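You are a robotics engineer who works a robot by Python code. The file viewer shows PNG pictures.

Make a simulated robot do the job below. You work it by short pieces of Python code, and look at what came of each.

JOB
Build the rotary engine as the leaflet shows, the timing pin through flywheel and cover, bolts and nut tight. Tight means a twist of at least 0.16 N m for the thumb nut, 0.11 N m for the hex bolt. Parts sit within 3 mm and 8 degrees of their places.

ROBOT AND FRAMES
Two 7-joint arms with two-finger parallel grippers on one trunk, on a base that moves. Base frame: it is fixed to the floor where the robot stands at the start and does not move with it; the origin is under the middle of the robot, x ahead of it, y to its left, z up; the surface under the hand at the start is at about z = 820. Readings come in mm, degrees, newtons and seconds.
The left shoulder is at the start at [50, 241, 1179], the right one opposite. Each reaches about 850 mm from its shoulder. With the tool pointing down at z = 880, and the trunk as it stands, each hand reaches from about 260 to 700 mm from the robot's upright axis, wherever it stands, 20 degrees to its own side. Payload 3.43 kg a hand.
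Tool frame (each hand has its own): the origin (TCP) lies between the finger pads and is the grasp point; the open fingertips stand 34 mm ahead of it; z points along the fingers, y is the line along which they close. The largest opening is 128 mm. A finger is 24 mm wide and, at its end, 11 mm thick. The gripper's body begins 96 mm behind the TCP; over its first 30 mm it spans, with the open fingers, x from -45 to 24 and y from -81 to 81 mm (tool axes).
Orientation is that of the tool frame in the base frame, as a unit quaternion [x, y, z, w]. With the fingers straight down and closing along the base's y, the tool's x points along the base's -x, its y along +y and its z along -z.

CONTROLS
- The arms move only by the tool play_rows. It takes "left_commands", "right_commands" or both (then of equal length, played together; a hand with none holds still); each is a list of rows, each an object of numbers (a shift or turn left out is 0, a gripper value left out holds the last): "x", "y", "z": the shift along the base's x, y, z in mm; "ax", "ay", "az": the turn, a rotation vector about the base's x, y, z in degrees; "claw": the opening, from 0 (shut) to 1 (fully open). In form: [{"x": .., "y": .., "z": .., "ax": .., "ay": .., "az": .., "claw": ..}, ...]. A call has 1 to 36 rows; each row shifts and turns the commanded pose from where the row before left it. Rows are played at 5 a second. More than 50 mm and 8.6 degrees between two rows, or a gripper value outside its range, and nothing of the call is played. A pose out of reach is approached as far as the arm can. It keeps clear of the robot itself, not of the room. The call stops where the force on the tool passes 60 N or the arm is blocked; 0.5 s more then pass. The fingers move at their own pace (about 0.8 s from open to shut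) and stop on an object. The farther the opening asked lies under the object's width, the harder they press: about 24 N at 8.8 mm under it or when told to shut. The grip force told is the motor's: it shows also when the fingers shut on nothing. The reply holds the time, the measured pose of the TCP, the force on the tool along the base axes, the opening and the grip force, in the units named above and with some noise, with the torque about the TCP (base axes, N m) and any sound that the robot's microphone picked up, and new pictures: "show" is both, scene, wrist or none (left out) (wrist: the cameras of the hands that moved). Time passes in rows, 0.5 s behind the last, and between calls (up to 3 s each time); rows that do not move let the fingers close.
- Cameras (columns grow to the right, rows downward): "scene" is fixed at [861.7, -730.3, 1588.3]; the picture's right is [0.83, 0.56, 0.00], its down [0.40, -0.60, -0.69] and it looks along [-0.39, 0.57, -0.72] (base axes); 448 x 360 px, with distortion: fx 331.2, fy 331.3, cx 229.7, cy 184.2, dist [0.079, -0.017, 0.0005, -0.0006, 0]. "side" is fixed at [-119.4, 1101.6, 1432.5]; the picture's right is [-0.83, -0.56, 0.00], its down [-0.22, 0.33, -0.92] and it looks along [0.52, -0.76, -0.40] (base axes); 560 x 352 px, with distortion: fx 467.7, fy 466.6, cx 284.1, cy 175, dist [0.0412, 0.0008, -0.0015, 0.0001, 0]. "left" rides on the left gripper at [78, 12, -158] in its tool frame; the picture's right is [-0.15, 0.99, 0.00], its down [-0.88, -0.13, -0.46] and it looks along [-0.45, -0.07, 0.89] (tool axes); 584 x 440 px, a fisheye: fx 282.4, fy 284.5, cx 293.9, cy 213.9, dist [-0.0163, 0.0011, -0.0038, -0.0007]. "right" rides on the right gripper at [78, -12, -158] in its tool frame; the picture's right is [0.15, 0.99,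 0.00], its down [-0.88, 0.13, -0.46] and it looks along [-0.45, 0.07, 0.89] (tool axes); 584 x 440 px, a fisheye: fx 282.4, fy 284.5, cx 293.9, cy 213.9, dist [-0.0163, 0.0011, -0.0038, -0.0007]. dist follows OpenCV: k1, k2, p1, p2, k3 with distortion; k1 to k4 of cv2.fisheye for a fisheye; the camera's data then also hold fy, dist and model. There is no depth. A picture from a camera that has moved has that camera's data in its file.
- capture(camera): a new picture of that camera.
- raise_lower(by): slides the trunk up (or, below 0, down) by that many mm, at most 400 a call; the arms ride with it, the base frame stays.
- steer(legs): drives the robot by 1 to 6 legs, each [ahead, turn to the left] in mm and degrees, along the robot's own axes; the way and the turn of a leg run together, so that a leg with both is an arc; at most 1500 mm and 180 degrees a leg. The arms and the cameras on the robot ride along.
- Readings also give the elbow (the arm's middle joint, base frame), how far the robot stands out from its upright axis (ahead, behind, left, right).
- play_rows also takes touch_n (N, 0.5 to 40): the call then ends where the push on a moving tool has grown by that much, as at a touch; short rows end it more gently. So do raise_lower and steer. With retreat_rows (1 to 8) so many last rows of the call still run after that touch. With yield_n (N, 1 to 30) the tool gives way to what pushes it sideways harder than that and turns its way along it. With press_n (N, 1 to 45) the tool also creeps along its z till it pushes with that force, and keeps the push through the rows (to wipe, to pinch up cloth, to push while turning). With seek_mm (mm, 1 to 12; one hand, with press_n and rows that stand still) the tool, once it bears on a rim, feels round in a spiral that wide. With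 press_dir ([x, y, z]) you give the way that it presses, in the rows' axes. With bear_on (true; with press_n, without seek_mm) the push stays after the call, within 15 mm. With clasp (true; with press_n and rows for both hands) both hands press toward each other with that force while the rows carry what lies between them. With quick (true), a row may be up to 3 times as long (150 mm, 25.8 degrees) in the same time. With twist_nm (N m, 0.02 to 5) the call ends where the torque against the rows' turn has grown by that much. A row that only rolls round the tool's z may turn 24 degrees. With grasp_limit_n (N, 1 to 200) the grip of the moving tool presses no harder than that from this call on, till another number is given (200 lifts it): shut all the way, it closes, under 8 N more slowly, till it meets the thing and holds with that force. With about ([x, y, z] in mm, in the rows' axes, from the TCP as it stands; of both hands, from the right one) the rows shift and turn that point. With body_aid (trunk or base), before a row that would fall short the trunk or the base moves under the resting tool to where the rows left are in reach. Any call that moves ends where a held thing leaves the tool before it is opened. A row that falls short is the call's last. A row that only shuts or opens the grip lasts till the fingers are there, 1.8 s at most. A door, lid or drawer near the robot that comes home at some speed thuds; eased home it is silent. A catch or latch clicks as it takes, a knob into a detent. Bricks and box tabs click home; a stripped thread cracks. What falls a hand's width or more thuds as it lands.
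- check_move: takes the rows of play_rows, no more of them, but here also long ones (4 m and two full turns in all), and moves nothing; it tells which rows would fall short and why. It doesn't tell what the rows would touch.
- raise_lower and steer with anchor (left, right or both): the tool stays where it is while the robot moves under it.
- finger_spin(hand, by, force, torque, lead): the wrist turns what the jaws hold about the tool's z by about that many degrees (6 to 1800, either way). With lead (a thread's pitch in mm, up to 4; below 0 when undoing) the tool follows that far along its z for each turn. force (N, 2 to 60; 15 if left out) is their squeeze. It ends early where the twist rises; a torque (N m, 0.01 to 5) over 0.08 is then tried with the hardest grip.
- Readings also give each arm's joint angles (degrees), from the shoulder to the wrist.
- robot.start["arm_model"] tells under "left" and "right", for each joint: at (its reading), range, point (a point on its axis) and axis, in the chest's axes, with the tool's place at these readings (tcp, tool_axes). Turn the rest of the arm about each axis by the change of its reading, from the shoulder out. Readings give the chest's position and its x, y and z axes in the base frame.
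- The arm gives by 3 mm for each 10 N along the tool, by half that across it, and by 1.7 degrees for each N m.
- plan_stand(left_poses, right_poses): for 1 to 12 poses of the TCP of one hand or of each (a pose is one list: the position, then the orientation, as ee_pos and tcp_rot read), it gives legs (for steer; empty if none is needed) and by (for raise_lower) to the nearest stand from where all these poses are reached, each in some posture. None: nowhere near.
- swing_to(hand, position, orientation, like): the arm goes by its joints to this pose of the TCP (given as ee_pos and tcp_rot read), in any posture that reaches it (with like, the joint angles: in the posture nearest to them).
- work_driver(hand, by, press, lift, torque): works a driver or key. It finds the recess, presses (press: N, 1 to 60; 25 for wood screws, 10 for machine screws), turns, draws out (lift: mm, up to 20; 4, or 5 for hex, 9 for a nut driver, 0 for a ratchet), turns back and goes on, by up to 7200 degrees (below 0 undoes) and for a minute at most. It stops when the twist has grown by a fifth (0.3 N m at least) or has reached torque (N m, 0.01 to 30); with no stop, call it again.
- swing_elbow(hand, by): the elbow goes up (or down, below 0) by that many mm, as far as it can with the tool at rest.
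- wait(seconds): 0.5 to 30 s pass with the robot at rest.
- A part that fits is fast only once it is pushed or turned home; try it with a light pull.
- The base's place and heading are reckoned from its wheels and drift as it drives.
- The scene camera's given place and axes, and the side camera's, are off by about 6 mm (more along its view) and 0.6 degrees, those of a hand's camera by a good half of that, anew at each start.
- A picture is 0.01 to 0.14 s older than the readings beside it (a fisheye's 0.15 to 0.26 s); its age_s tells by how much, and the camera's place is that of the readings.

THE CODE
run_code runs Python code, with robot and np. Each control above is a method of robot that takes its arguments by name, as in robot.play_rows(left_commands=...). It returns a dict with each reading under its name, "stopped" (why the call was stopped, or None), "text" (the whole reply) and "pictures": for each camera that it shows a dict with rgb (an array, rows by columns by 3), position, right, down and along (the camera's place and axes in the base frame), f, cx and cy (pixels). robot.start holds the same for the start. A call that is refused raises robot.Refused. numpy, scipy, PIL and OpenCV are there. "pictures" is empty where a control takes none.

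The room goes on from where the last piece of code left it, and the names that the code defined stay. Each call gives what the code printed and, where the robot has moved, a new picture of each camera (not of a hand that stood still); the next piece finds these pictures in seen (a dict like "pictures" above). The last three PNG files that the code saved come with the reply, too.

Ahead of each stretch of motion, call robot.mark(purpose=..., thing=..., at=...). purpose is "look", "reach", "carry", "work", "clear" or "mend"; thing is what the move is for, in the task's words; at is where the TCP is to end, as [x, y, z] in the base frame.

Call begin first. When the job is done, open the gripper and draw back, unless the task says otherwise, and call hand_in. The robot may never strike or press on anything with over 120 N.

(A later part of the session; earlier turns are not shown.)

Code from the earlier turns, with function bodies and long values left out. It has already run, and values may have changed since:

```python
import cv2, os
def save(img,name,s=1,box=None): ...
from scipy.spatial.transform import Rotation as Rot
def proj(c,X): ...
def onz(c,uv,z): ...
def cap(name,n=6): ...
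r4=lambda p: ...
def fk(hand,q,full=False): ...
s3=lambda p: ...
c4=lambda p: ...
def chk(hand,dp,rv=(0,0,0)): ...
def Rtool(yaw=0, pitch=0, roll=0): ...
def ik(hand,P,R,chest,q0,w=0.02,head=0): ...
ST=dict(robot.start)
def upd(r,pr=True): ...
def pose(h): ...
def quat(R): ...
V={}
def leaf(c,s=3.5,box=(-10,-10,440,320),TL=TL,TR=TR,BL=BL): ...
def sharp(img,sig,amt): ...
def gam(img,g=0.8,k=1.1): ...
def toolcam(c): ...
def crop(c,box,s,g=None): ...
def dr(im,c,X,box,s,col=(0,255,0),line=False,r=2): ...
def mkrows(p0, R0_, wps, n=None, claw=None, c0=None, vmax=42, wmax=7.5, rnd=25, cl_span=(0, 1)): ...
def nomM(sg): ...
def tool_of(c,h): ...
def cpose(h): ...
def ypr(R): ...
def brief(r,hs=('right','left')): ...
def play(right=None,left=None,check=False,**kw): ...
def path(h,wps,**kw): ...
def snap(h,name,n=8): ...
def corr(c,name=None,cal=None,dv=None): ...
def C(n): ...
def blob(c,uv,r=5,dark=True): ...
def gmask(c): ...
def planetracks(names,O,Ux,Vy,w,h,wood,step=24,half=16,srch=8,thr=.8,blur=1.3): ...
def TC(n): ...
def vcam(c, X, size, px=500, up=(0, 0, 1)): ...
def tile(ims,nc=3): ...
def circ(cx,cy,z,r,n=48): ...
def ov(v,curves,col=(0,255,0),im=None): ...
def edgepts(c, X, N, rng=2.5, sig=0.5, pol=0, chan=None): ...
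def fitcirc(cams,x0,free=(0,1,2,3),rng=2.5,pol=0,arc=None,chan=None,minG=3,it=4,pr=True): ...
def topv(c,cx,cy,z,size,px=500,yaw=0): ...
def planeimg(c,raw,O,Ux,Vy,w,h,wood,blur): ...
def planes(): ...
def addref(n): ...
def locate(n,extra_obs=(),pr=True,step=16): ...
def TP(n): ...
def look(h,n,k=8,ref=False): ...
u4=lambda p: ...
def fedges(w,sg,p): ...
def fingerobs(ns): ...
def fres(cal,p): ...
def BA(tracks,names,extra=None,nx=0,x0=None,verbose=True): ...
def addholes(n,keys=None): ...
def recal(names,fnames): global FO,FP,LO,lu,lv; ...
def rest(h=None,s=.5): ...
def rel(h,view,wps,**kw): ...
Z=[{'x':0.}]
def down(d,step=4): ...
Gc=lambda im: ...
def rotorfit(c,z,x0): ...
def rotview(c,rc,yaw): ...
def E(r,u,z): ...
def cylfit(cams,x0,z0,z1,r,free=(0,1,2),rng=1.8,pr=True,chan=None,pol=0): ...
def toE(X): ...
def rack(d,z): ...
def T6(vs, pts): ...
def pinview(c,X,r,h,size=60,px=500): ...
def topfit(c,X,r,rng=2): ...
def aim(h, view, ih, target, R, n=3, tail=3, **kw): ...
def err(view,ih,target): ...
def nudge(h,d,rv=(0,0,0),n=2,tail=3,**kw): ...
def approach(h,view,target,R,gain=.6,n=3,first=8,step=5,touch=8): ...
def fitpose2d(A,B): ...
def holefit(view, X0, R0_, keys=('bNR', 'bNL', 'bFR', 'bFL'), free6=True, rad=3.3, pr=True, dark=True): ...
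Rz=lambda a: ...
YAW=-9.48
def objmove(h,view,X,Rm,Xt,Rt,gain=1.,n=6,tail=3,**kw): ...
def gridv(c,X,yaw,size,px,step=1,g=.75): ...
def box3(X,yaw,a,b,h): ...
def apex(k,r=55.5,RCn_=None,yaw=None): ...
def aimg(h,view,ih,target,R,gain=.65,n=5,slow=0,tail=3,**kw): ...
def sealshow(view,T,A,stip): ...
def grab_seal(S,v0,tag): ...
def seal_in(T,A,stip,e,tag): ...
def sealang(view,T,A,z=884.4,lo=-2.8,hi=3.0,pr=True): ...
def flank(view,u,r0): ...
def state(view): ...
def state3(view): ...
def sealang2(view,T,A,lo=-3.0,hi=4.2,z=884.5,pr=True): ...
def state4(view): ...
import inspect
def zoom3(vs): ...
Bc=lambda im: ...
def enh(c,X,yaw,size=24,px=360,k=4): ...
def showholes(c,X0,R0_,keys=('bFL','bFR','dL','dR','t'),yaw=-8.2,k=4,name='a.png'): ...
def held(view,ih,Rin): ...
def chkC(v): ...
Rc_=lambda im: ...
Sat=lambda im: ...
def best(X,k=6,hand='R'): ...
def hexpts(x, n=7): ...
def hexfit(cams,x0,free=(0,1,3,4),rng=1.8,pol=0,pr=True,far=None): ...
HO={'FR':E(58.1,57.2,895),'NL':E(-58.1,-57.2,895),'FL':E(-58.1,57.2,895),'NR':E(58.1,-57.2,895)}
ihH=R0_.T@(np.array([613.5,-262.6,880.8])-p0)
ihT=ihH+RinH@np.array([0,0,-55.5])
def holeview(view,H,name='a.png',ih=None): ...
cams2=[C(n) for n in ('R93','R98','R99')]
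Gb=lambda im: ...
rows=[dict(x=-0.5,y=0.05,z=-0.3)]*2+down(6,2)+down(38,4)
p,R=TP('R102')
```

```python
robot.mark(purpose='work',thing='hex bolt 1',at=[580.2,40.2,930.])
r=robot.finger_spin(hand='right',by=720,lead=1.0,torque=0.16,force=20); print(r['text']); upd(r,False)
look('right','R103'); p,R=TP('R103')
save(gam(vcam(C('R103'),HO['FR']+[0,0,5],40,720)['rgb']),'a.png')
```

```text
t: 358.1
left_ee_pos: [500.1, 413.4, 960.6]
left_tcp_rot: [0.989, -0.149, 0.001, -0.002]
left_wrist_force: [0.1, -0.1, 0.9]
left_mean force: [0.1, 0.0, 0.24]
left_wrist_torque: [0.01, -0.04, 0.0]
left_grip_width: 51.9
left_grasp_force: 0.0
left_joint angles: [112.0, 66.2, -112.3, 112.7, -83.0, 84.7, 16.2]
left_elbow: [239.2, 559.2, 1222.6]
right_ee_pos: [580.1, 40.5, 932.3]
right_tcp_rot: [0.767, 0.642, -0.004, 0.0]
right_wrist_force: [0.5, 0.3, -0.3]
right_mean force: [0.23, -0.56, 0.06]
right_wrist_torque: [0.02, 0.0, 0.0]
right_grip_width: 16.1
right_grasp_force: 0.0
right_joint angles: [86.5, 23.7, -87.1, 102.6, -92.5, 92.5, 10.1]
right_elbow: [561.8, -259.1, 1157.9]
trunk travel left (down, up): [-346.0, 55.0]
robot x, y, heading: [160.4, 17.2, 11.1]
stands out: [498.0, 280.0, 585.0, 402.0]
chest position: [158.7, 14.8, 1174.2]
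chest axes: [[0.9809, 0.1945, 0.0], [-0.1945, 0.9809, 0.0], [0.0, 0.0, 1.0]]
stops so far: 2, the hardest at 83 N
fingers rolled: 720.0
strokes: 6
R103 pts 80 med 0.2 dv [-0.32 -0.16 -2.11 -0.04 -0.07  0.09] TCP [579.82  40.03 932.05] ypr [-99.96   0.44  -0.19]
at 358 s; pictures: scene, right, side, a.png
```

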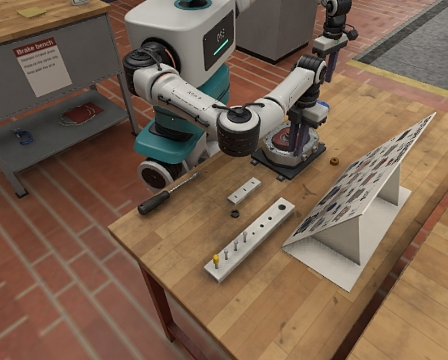

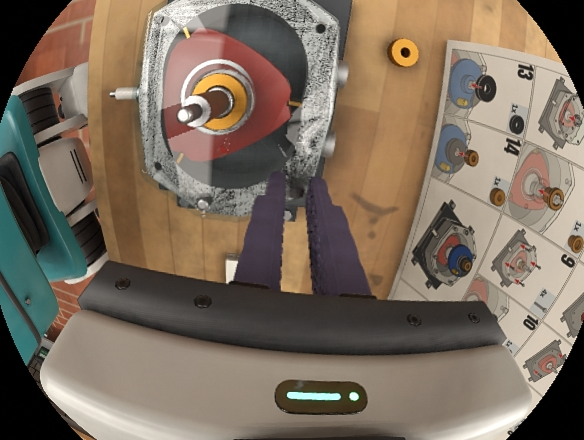

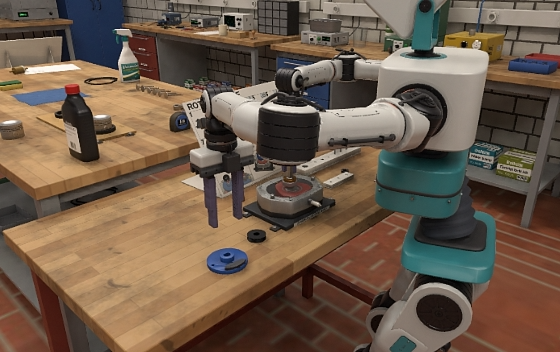

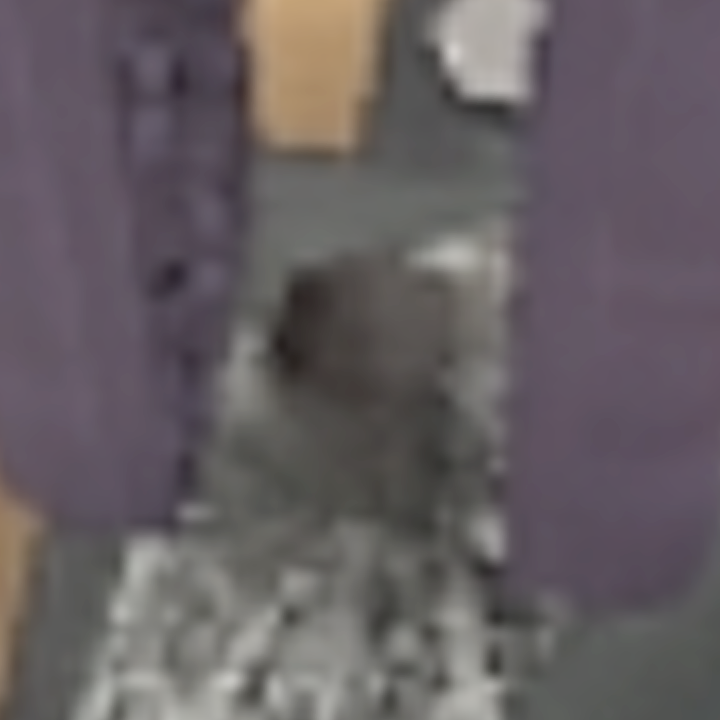

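```python
def spin(h,**kw):
    r=robot.finger_spin(hand=h,**kw); upd(r,False); L=r['text'].split('\n')
    print('\n'.join(l for l in L if not l.startswith(('left_' if h=='right' else 'right_','trunk','robot x','stands','chest')))); return r
r=spin('right',by=1080,lead=0.85,torque=0.16,force=20)
look('right','R104'); p,R=TP('R104')
save(gam(vcam(C('R104'),HO['FR']+[0,0,5],40,720)['rgb']),'a.png')
```

```text
t: 416.7
right_ee_pos: [579.7, 39.8, 930.6]
right_tcp_rot: [0.865, -0.501, -0.002, -0.001]
right_wrist_force: [-0.1, -0.1, 0.5]
right_mean force: [-0.38, -0.01, -0.02]
right_wrist_torque: [0.0, 0.0, 0.03]
right_grip_width: 16.1
right_grasp_force: 0.1
right_joint angles: [75.5, 22.6, -74.7, 103.2, -101.0, 101.9, 149.0]
right_elbow: [553.7, -257.7, 1107.7]
stops so far: 2, the hardest at 83 N
fingers rolled: 1040.0
strokes: 7
R104 pts 193 med 0.19 dv [-0.35 -0.24 -0.14  0.01  0.03  0.04] TCP [579.37  40.17 930.1 ] ypr [119.91   0.32   0.04]
at 417 s; pictures: scene, right, side, a.png
```

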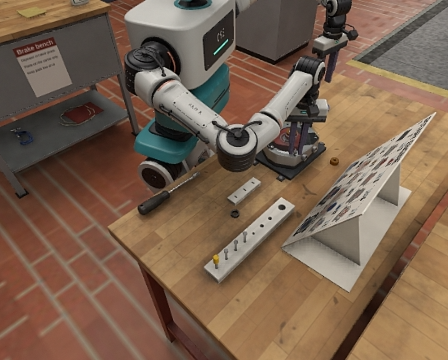

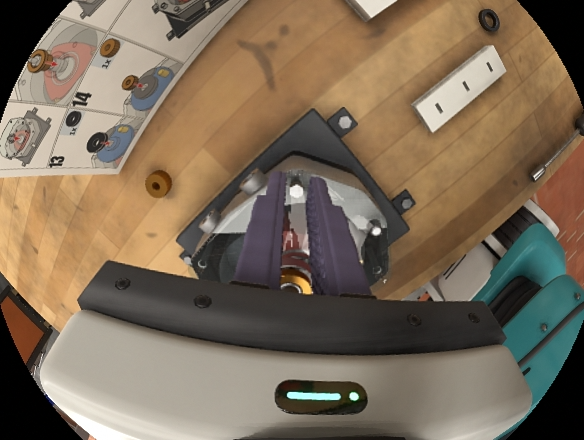

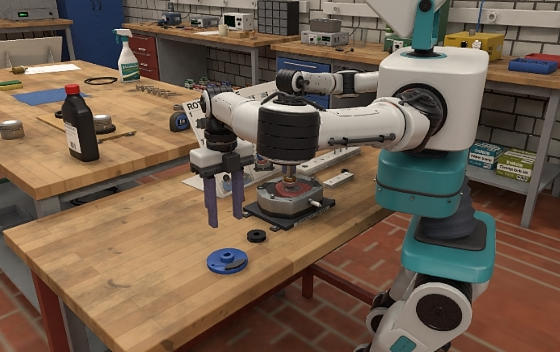

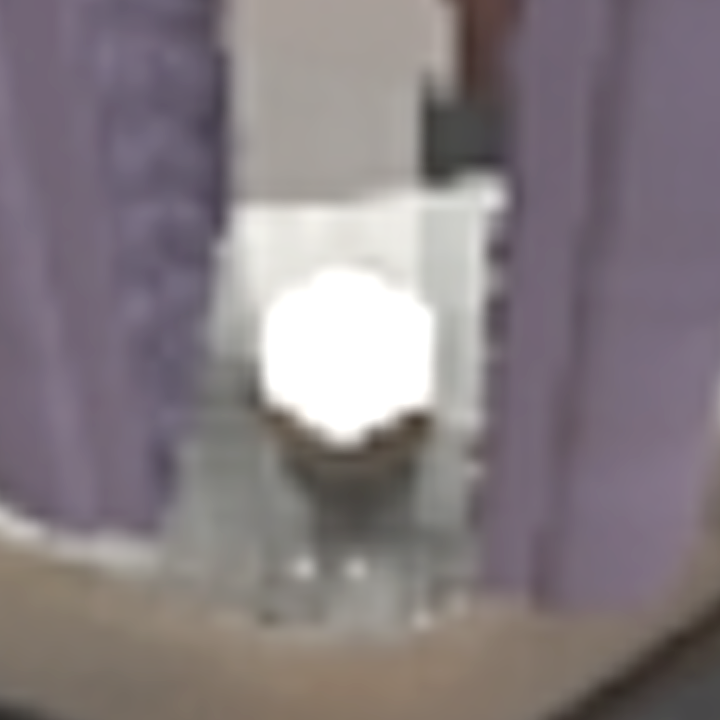

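```python
print(r['stopped'], {k:r[k] for k in r if k not in('text','pictures') and not k.startswith(('left','right'))})
c=C('R104'); H=HO['FR']
x=hexfit([c],[H[0],H[1],901,4.8,119.9+90],free=(0,1,3,4),pol=-1)
# height from the known axis
Xh=onz(c,proj(c,x[:3]),901); ray_=(Xh-c['position']); 
t=np.linalg.lstsq(ray_[:2,None],(H[:2]-c['position'][:2]),rcond=None)[0][0]; print(c['position']+t*ray_, H)
print(TP('R104'))
```

```text
None {'stopped': None, 't': 416.7, 'trunk travel left (down, up)': [-346.0, 55.0], 'robot x, y, heading': [160.3, 17.2, 11.1], 'stands out': [498.0, 280.0, 586.0, 403.0], 'chest position': [159.0, 15.8, 1176.8], 'chest axes': [[0.9809, 0.1945, 0.0], [-0.1945, 0.9809, 0.0], [0.0, 0.0, 1.0]], 'stops so far': '2, the hardest at 83 N', 'fingers rolled': 1040.0, 'strokes': 7}
hex [579.71  39.64 901.     4.67 218.41] n 42 med 0.08
[579.721  39.626 901.032] [580.26   40.072 895.   ]
(array([579.366,  40.172, 930.099]), array([[ 0.499, -0.867, -0.003],
       [-0.867, -0.499,  0.004],
       [-0.006,  0.001, -1.   ]]))
at 417 s; pictures: none, as the robot has not moved
```

```python
r=spin('right',by=540,lead=0.4,torque=0.16,force=20); print(r['stopped'])
look('right','R105'); p,R=TP('R105')
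save(gam(vcam(C('R105'),HO['FR']+[0,0,5],40,720)['rgb']),'a.png')
```

```text
t: 455.8
right_ee_pos: [579.9, 39.8, 930.7]
right_tcp_rot: [0.867, -0.498, -0.006, -0.001]
right_wrist_force: [-0.7, -0.6, -0.6]
right_mean force: [0.24, -0.07, 0.1]
right_wrist_torque: [0.01, 0.04, 0.0]
right_grip_width: 16.1
right_grasp_force: 0.1
right_joint angles: [74.7, 22.5, -73.8, 102.9, -101.1, 102.4, 148.1]
right_elbow: [554.1, -256.6, 1105.4]
stops so far: 2, the hardest at 83 N
fingers rolled: 540.0
strokes: 4
None
R105 pts 200 med 0.22 dv [ 0.06 -0.15 -0.85 -0.03  0.03  0.12] TCP [579.56  40.21 930.1 ] ypr [120.37   0.78   0.36]
at 456 s; pictures: scene, side, a.png
```

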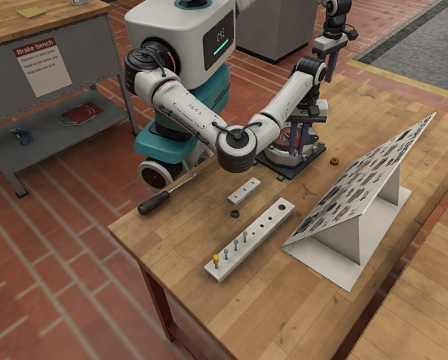

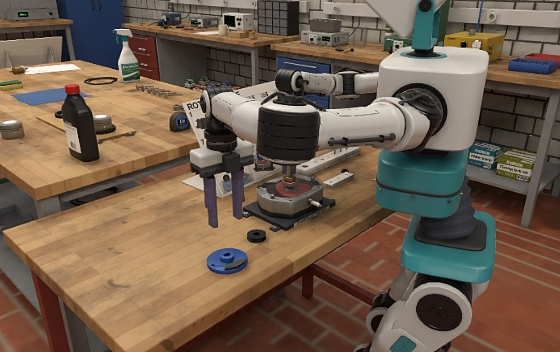

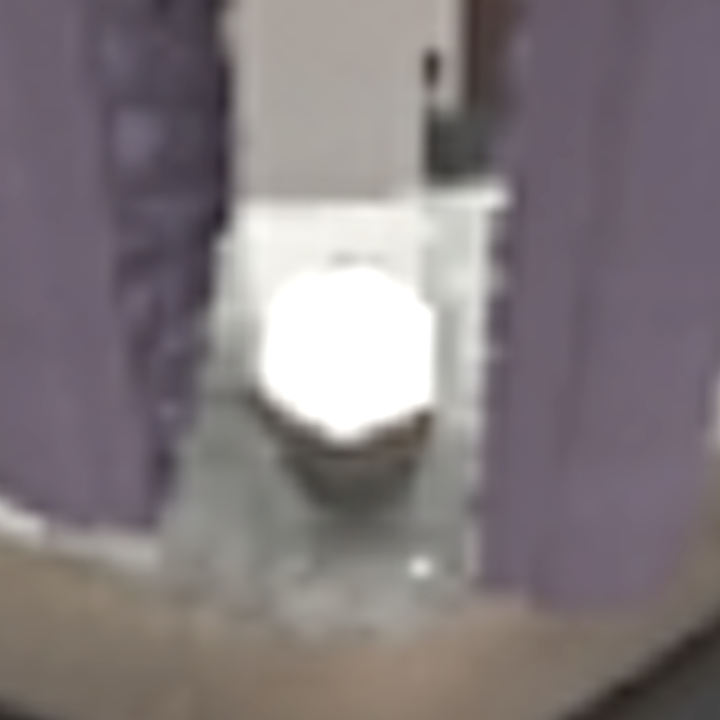

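```python
look('left','L15'); cl=C('L15'); H=HO['FR']
ims=[]
for c in (cl,C('R105'),C('R104'),C('R103'),C('R102'),corr(cap('side',16))):
    v=vcam(c,H+[0,0,5],40,500); im=gam(v['rgb']).copy()
    for XX,col in ((circ(H[0],H[1],901,5.4,n=24),(255,0,0)),(circ(H[0],H[1],895,5.4,n=24),(0,255,0)),(circ(H[0],H[1],885,3.3,n=24),(0,128,255))):
        for u in proj(v,XX): cv2.circle(im,(int(round(u[0])),int(round(u[1]))),1,col,-1)
    ims.append(im)
save(tile(ims,3),'a.png'); save(V['L15']['rgb'],'b.png')
```

```text
L15 pts 133 med 0.11 dv [ 1.38  1.05  0.3   0.13 -0.08 -0.03] TCP [500.81 413.64 959.73] ypr [162.91  -0.09  -0.23]
at 456 s; pictures: a.png, b.png
```

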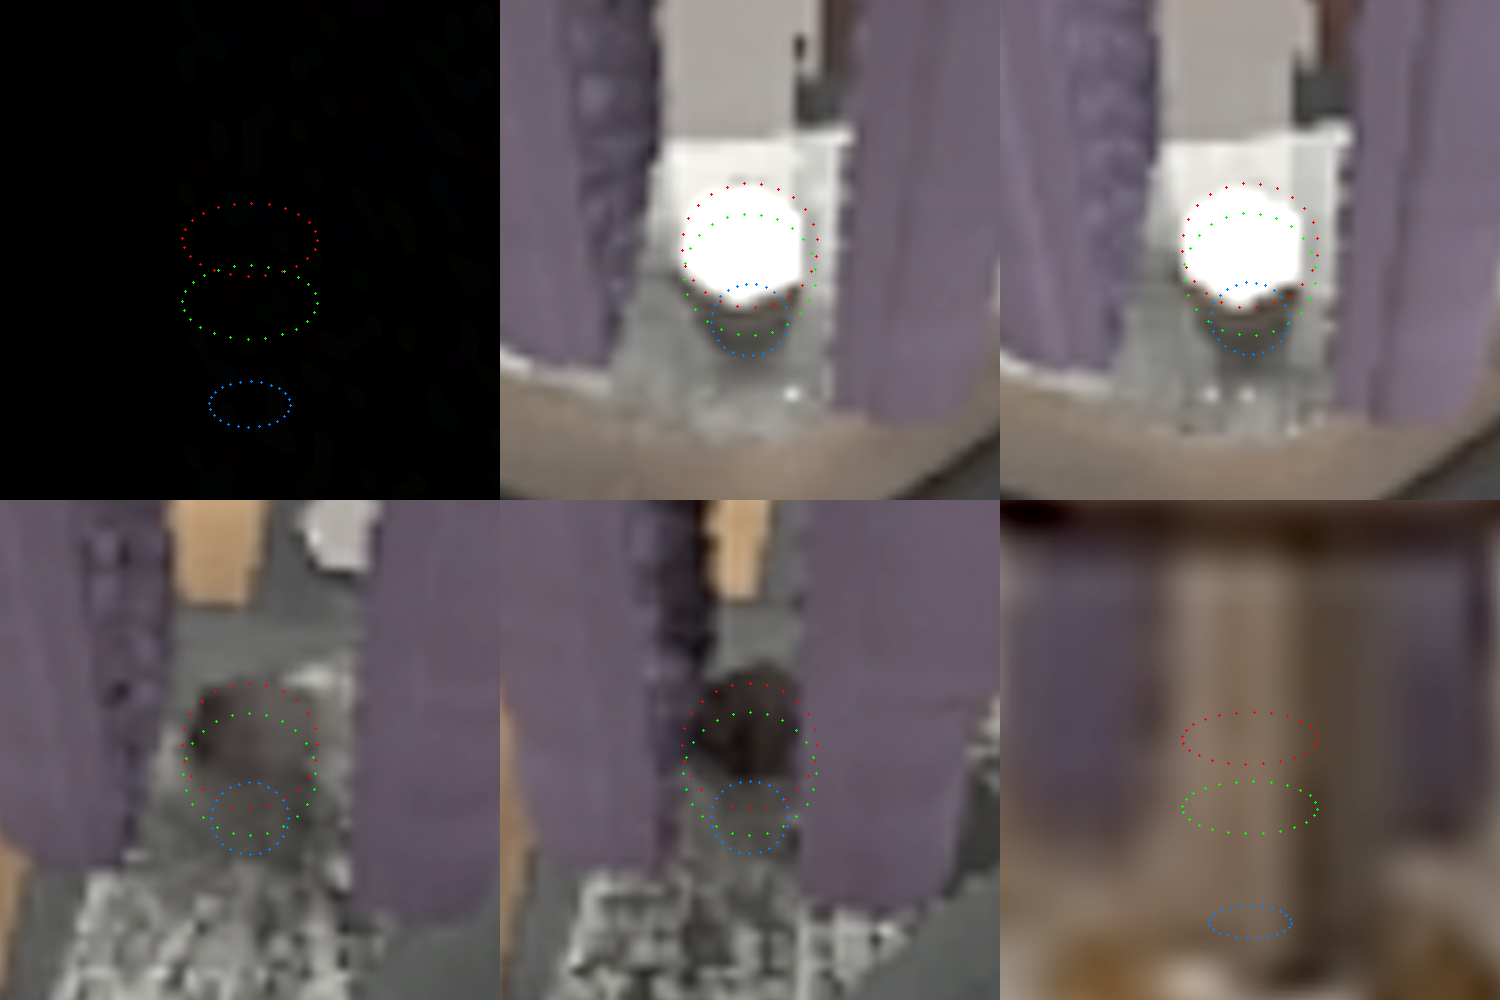

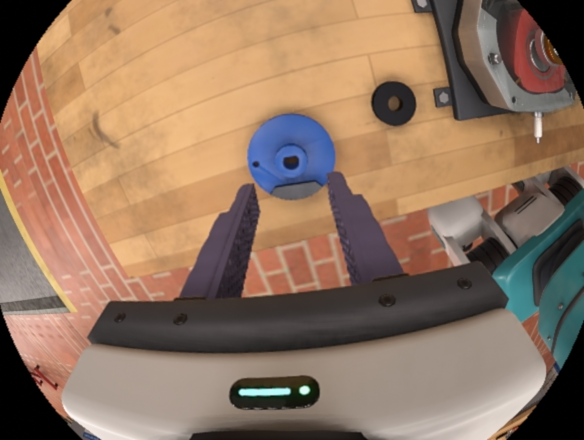

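```python
ims=[]
for n in ('R104','R105'):
    c=C(n); x=hexfit([c],[H[0],H[1],901.5,4.8,210],free=(0,1,3,4),pol=-1)
    d=dict(c); d['rgb']=c['f32']; im=np.clip(topv(d,H[0],H[1],901.5,30,600,120),0,255).astype(np.uint8).copy()
    cv2.drawMarker(im,(300,300),(255,0,0),cv2.MARKER_CROSS,20,1); ims.append(im)
save(tile(ims,2),'a.png')
print(inspect.getdoc(robot.finger_spin))
```

```text
hex [579.85  39.48 901.5    4.66 218.41] n 42 med 0.09
hex [579.81  39.58 901.5    4.74 216.22] n 42 med 0.1
None
at 456 s; pictures: a.png
```

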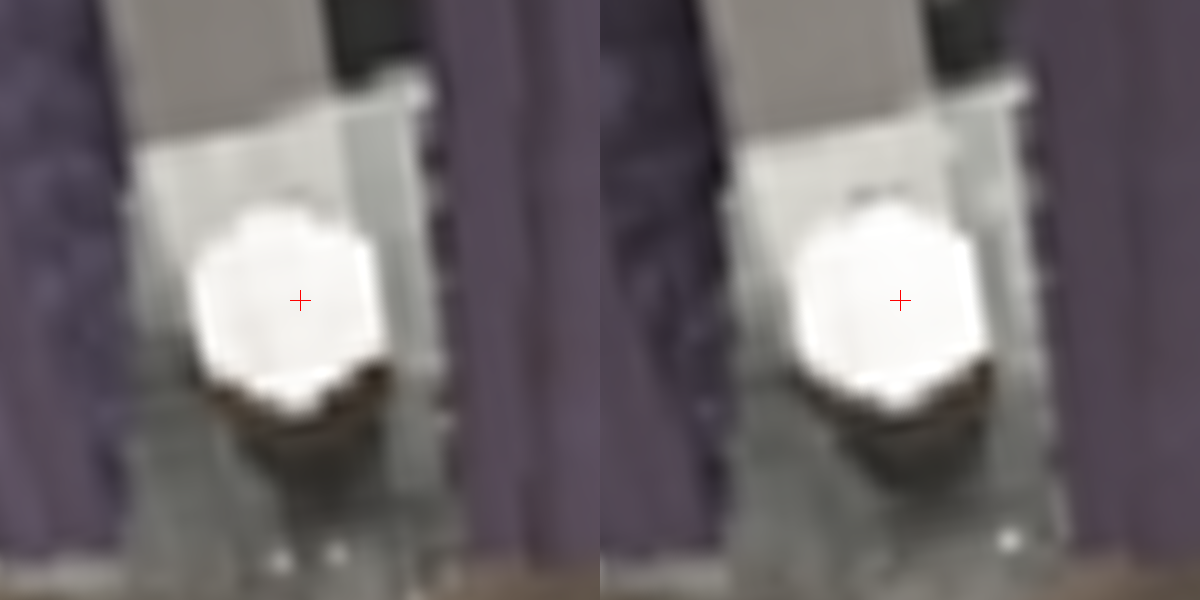

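```python
robot.mark(purpose='work',thing='hex bolt 1 (check by a light pull and turn)',at=[580.2,40.1,930.])
p,R=TP('R105'); dR=Rot.from_matrix(Rtool(120.4)@R.T).as_rotvec(degrees=True); print(dR)
rows=[dict(x=0.2,y=-0.1,ax=dR[0]/2,ay=dR[1]/2,az=7.,claw=19/128)]*2+[{'az':22.5} for i in range(5)]
play(right=[dict(r) for r in rows]+Z+[{'claw':0.}]+Z*3)
print(ST['right_mean force'])
look('right','R106')
play(right=[{'z':0.7}]*4+Z*3,touch_n=5); print(ST['right_mean force'])
look('right','R107')
save(tile([gam(vcam(C(n),HO['FR']+[0,0,5],40,600)['rgb']) for n in ('R106','R107')],2),'a.png')
```

```text
[-0.489 -0.706  0.028]
t=459.0 stopped=None
 right p=[580.5  39.1 931.4] ypr=[-113.16   -0.24   -0.19] F=[-3.3, 0.7, 0.1] T=[0.04, 0.07, -0.03] w=9.1 gf=23.6 q=[ 82  24 -82 103 -96  96  23]
 right joints allow a turn about the tool's z of: [150.0, -190.0]
[-1.82, 0.37, -0.03]
R106 pts 84 med 0.19 dv [-0.4   1.37 -1.67  0.   -0.01  0.16] TCP [580.38  40.39 929.76] ypr [-113.     -0.25   -0.18]
t=460.3 stopped=stopped in row 4 (right hand): the force on the tool changed by as much as was asked; the commanded pose now lies on the row's line, as far along as the tool got
 right p=[580.5  39.  931.5] ypr=[-113.26   -0.32   -0.1 ] F=[-1.0, 3.3, -0.4] T=[0.02, 0.07, 0.01] w=9.1 gf=24.2 q=[ 82  24 -82 103 -96  96  23]
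 right joints allow a turn about the tool's z of: [150.0, -190.0] | stopped in row 4 (right hand): the force on the tool changed by as much as was asked; the commanded pose now lies on the row's line, as far along as the tool got
[-1.82, 0.37, -0.03]
R107 pts 87 med 0.18 dv [-0.31  1.47 -1.76 -0.02  0.01  0.13] TCP [580.36  40.39 929.82] ypr [-113.13   -0.3    -0.1 ]
at 460 s; pictures: scene, right, side, a.png
```

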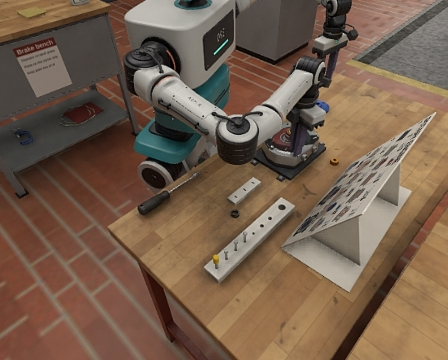

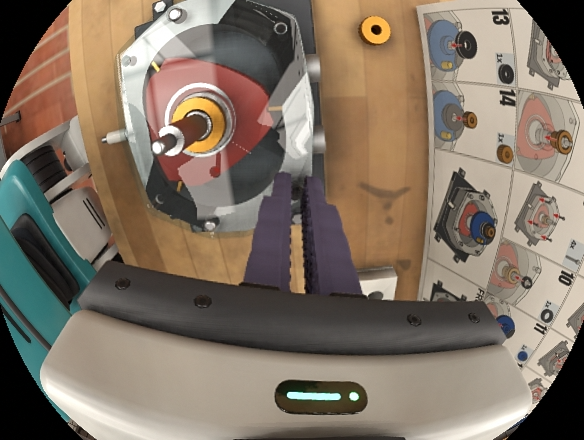

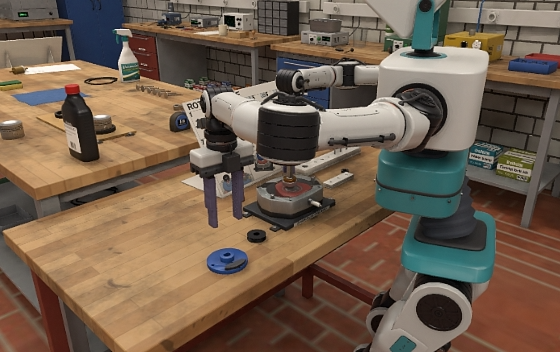

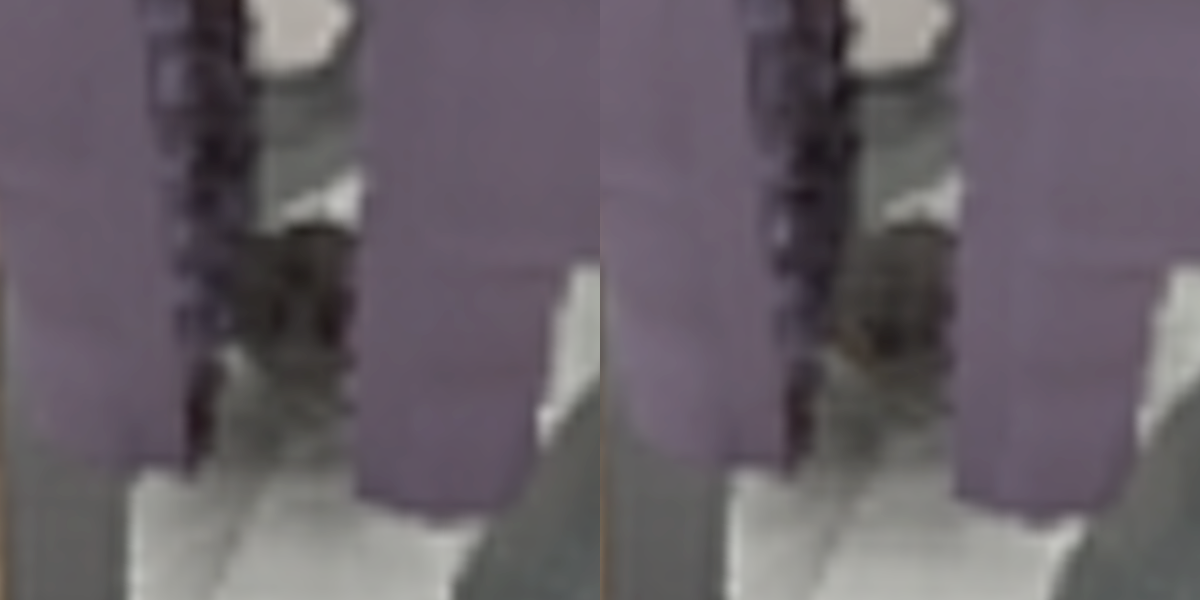

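```python
r=play(right=[{'az':-2.5}]*16+Z*3,twist_nm=0.14); print(r['text'].split('\n')[0:3], r['stopped'])
cc=robot.capture(camera='right'); print([k for k in cc if 'torque' in k], cc.get('right_wrist_torque'))
look('right','R108')
save(tile([gam(vcam(C(n),HO['FR']+[0,0,5],40,600)['rgb']) for n in ('R107','R108')],2),'a.png')
```

```text
t=461.4 stopped=stopped in row 4 (right hand): the torque grew by the amount asked; the commanded pose is now the measured one
 right p=[580.6  40.8 930.6] ypr=[-119.46   -0.19    0.07] F=[-0.5, 0.7, 0.1] T=[-0.01, 0.07, 0.0] w=9.1 gf=24.0 q=[ 82  24 -82 103 -97  96  29]
 right joints allow a turn about the tool's z of: [140.0, -200.0] | stopped in row 4 (right hand): the torque grew by the amount asked; the commanded pose is now the measured one
['t: 461.4', 'left_ee_pos: [500.1, 413.4, 960.6]', 'left_tcp_rot: [0.989, -0.149, 0.001, -0.002]'] stopped in row 4 (right hand): the torque grew by the amount asked; the commanded pose is now the measured one
[] None
R108 pts 94 med 0.18 dv [-0.27 -0.36 -0.8  -0.1  -0.03 -0.18] TCP [580.16  40.24 929.86] ypr [-119.64   -0.12    0.14]
at 461 s; pictures: scene, right, side, a.png
```

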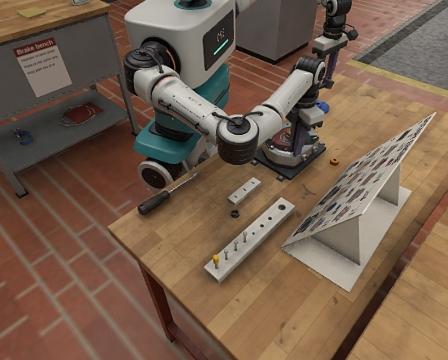

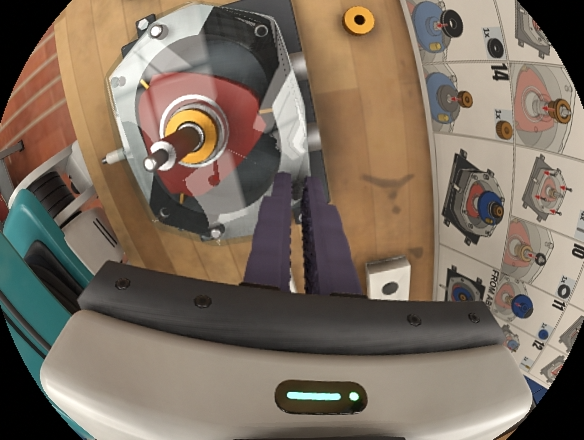

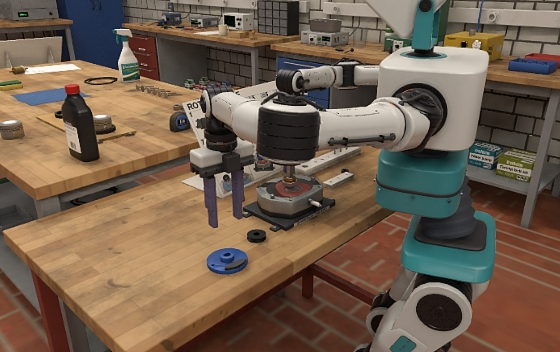

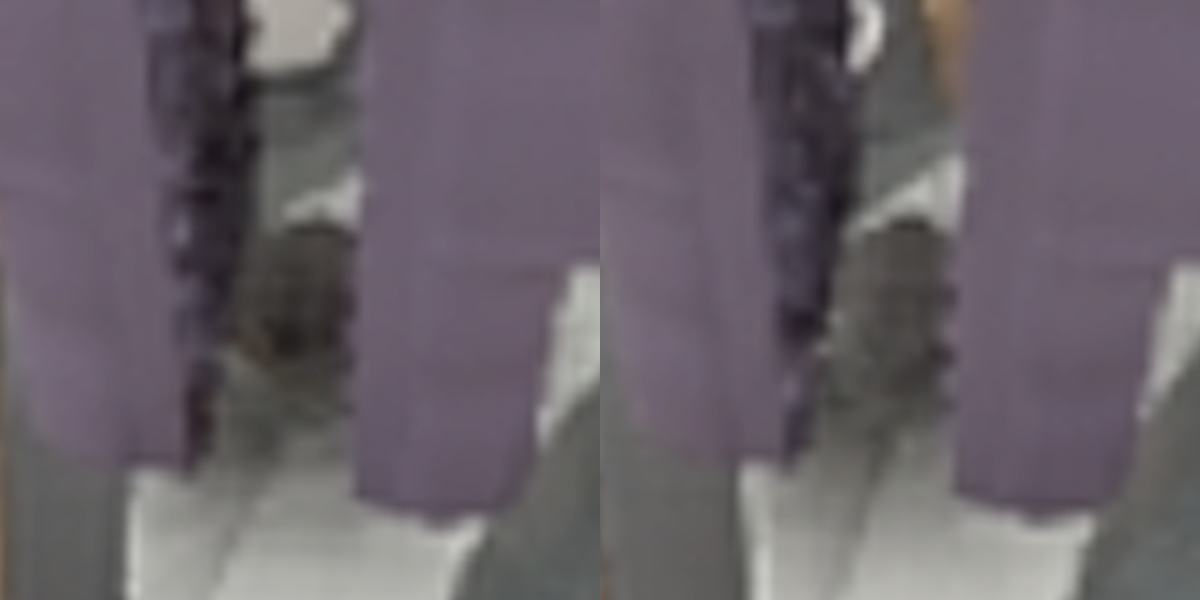

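```python
r=play(right=[{'az':-3.}]*3+Z*3,twist_nm=0.3)
print(r['right_wrist_torque'],ST['right_mean force'])
r=robot.wait(seconds=.5); print(r['right_wrist_torque'],r['right_grip_width'],r['right_grasp_force']); upd(r,False)
look('right','R109')
```

```text
t=463.1 stopped=None
 right p=[581.   40.6 929.7] ypr=[-128.54   -0.15    0.11] F=[-0.2, -0.4, 3.6] T=[0.05, 0.1, 0.09] w=9.4 gf=24.1 q=[ 81  24 -82 103 -97  96  38]
 right joints allow a turn about the tool's z of: [140.0, -210.0]
[0.05, 0.1, 0.09] [-0.03, -0.45, 2.44]
[-0.01, 0.02, 0.02] 9.4 23.6
R109 pts 100 med 0.16 dv [-0.27  0.06  0.05 -0.04  0.13  0.12] TCP [580.62  40.45 929.88] ypr [-128.45   -0.06    0.03]
at 464 s; pictures: scene, right, side
```

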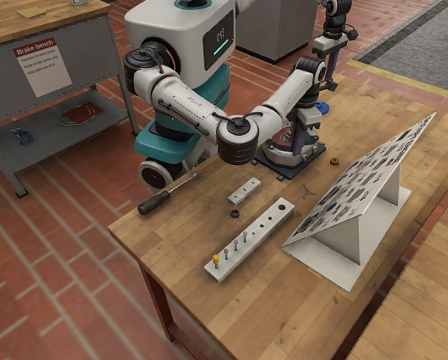

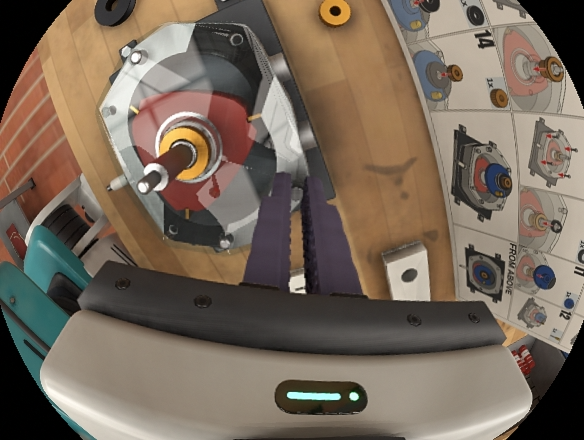

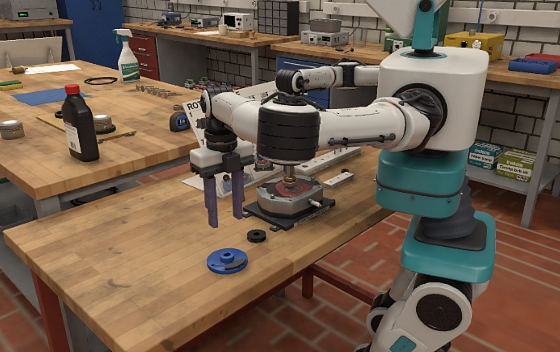

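```python
Ts=[]
for i in range(5):
    r=robot.wait(seconds=.5); Ts.append(r['right_wrist_torque']+[r['right_grip_width'],r['right_grasp_force']]+r['right_mean force'])
print(np.array(Ts)); print(np.mean(Ts,0))
look('right','R110',k=16)
ims=[]
for n in ('R106','R108','R110'):
    c=C(n); d=dict(c); d['rgb']=c['f32']; im=np.clip(topv(d,H[0],H[1],901.5,24,480,120)*2.2,0,255).astype(np.uint8).copy()
    cv2.drawMarker(im,(240,240),(255,0,0),cv2.MARKER_CROSS,20,1); ims.append(im)
save(tile(ims,3),'a.png')
```

```text
[[-0.03  0.02  0.05  9.4  23.6   0.35 -0.01  2.5 ]
 [-0.06 -0.06  0.07  9.4  24.    0.38 -0.28  2.96]
 [-0.03 -0.05  0.09  9.3  24.    0.22 -0.52  2.65]
 [ 0.04  0.03  0.11  9.3  24.5   0.4  -0.45  2.58]
 [-0.01 -0.02  0.07  9.3  24.1   0.7  -0.31  3.  ]]
[-0.018 -0.016  0.078  9.34  24.04   0.41  -0.314  2.738]
R110 pts 100 med 0.17 dv [-0.16  0.04 -0.   -0.05  0.11  0.11] TCP [580.71  40.41 929.82] ypr [-128.43   -0.06    0.05]
at 466 s; pictures: scene, side, a.png
```

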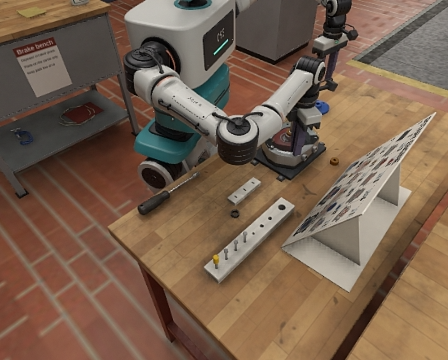

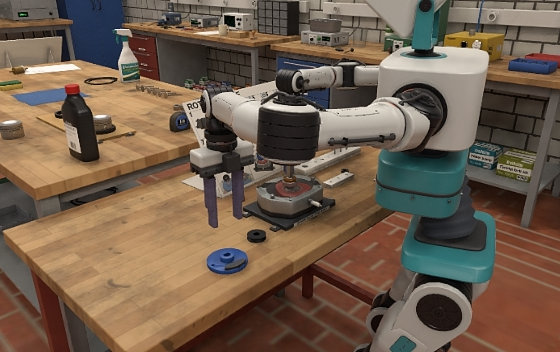

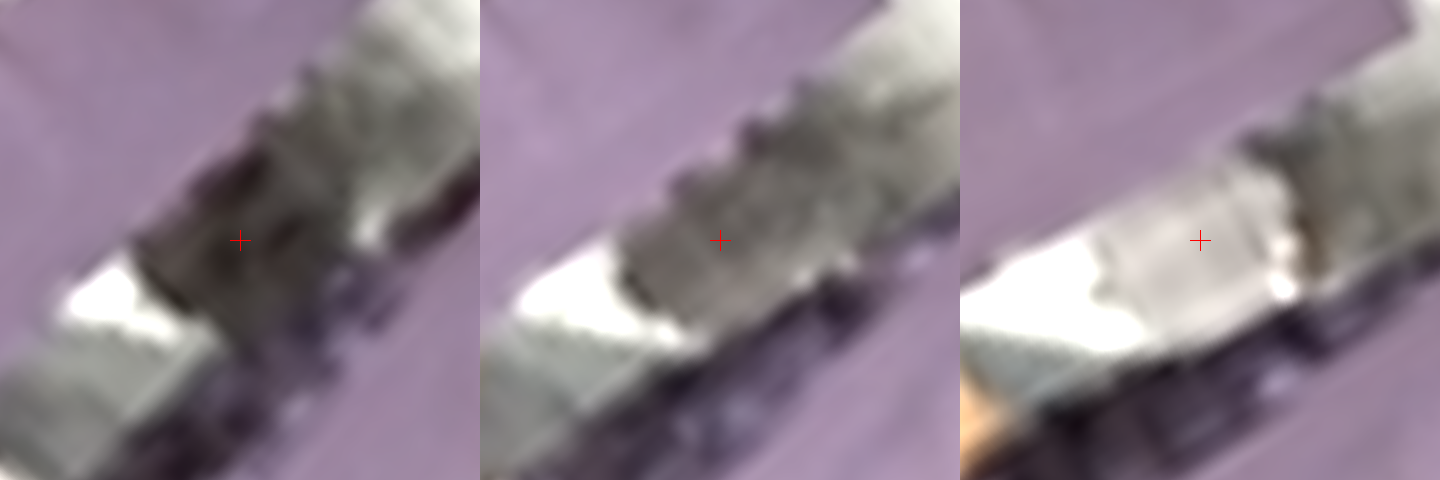

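```python
play(right=[{'claw':17/128},{'az':15.,'z':0.5}]+Z*2+[{'claw':0.}]+Z*2)
print(ST['right_mean force'])
r=play(right=[{'az':-5.}]*5+Z*2,twist_nm=0.2)
look('right','R111',k=16)
ims=[]
for n in ('R105','R110','R111'):
    c=C(n); d=dict(c); d['rgb']=c['f32']; im=np.clip(topv(d,H[0],H[1],901.5,24,480,120)*(1 if n=='R105' else 2.2),0,255).astype(np.uint8).copy()
    cv2.drawMarker(im,(240,240),(255,0,0),cv2.MARKER_CROSS,20,1); ims.append(im)
save(tile(ims,3),'a.png')
```

```text
t=468.6 stopped=None
 right p=[580.   39.3 930.9] ypr=[-113.35    0.01    0.09] F=[-0.6, 0.1, 0.2] T=[0.0, -0.02, -0.06] w=9.1 gf=23.8 q=[ 82  24 -82 103 -96  96  23]
 right joints allow a turn about the tool's z of: [150.0, -190.0]
[-0.31, -0.25, -0.18]
t=470.5 stopped=None
 right p=[580.6  39.9 930.7] ypr=[-138.23   -0.09   -0.09] F=[-0.8, 0.7, 0.7] T=[0.01, 0.01, 0.05] w=10.0 gf=24.1 q=[ 81  24 -81 103 -97  97  48]
 right joints allow a turn about the tool's z of: [120.0, -220.0]
R111 pts 118 med 0.16 dv [-0.12  1.31 -0.2  -0.12  0.01  0.46] TCP [580.99  40.45 930.6 ] ypr [-137.77   -0.     -0.01]
at 471 s; pictures: scene, right, side, a.png
```

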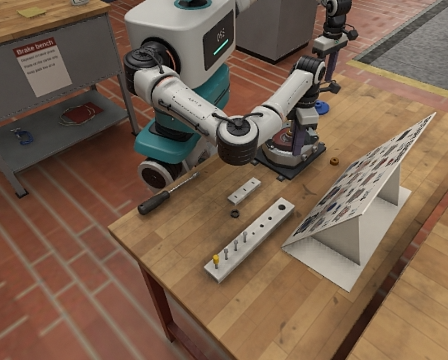

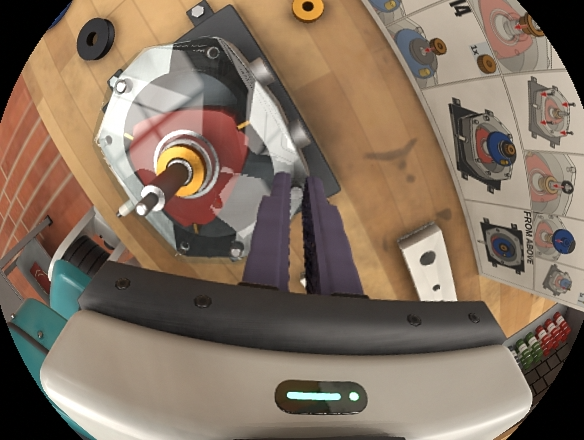

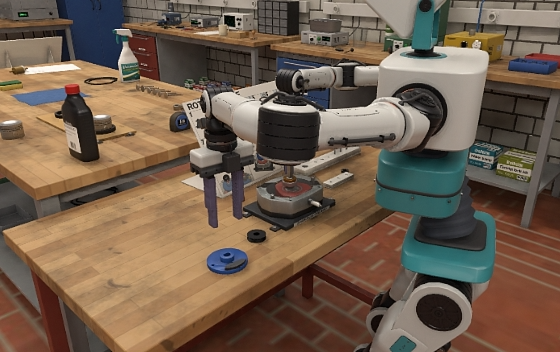

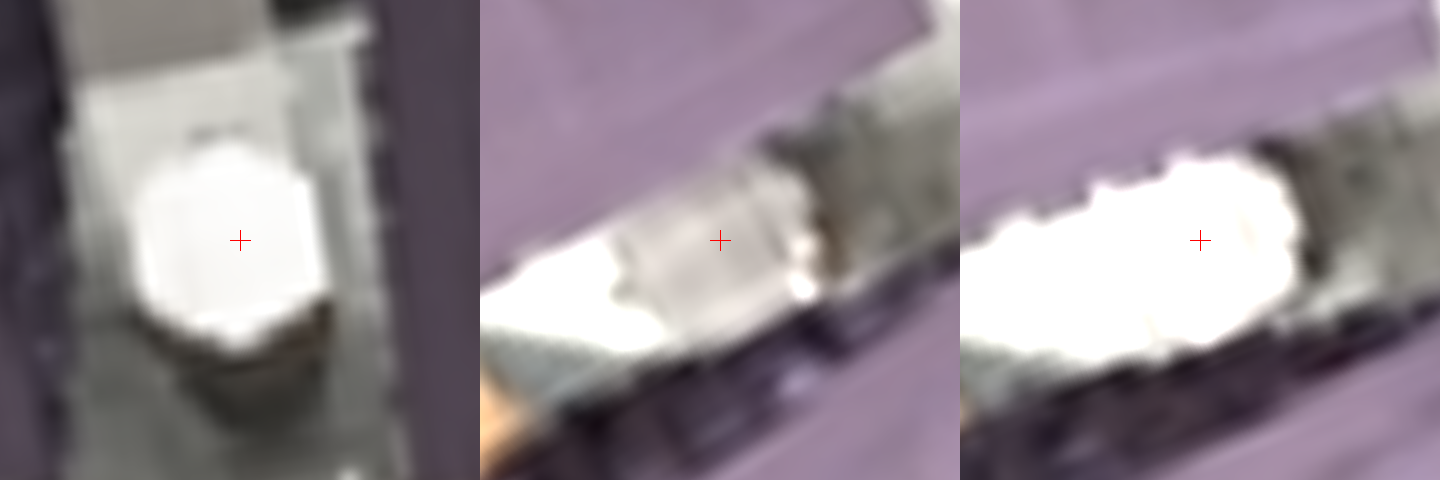

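```python
DM=np.array([318,-260,828.])
for X in (np.array([335,-130,825.]),np.array([305,-350,830.])): print(best(X,10))
ims=[gam(topv(C(n),318,-260,828,320,800,90)[250:550]) for n in ('R97','R94','R90','R57','R0')]
save(np.vstack(ims),'a.png')
save(gam(topv(corr(cap('scene',16)),380,-330,819,500,1000,0)),'b.png')
```

```text
[(370, 'R15', 53), (379, 'R80', 49), (385, 'R94', 47), (393, 'R14', 49), (400, 'R97', 45), (408, 'R104', 50), (409, 'R105', 51), (473, 'R0', 30), (473, 'R13', 39), (503, 'R45', 50)]
[(404, 'R0', 3), (422, 'R95', 56), (422, 'R96', 56), (433, 'R94', 54), (446, 'R97', 52), (630, 'R13', 55)]
at 471 s; pictures: a.png, b.png
```

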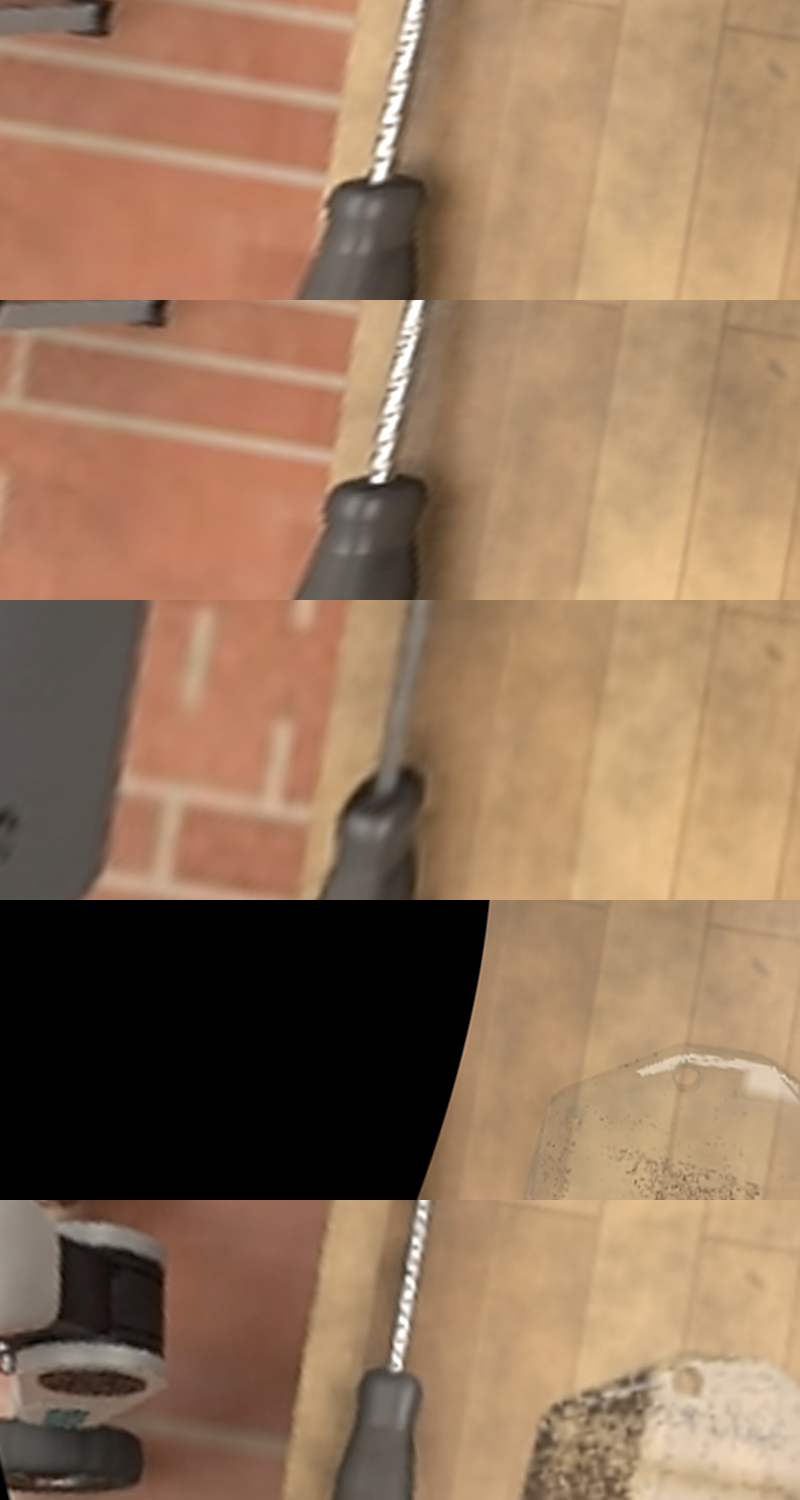

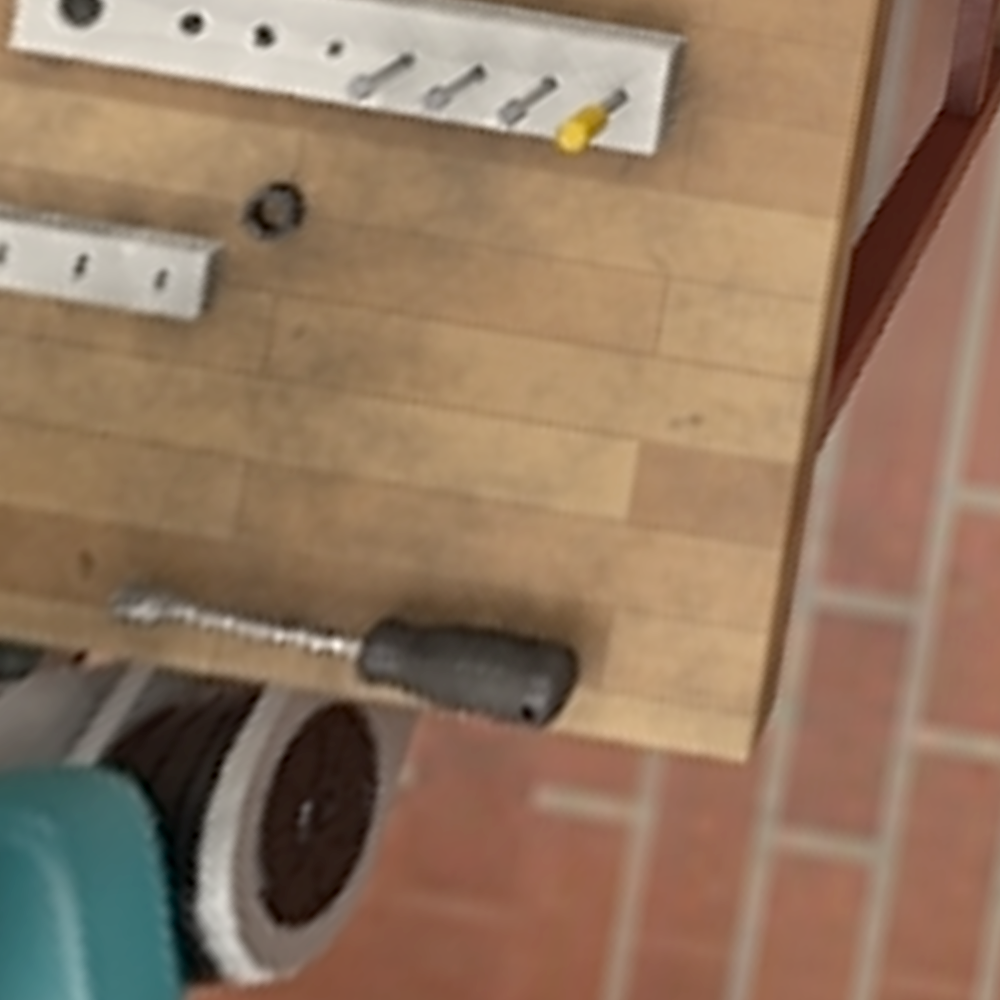

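```python
ims=[]
for n in ('R0','R97','R94','R90','R80','R83'):
    im=gam(topv(C(n),318,-255,830,300,1500,YAW)[600:900]).copy()
    for k in range(-14,15): cv2.line(im,(750+50*k,290),(750+50*k,300),(0,255,0),1)
    for k in range(-2,3): cv2.line(im,(0,150+50*k),(12,150+50*k),(0,255,0),1)
    cv2.putText(im,n+str(C(n)['position'].round()),(20,20),0,.6,(255,255,0),1)
    ims.append(im)
save(np.vstack(ims[:3]),'a.png'); save(np.vstack(ims[3:]),'b.png')
```

```text
at 471 s; pictures: a.png, b.png
```

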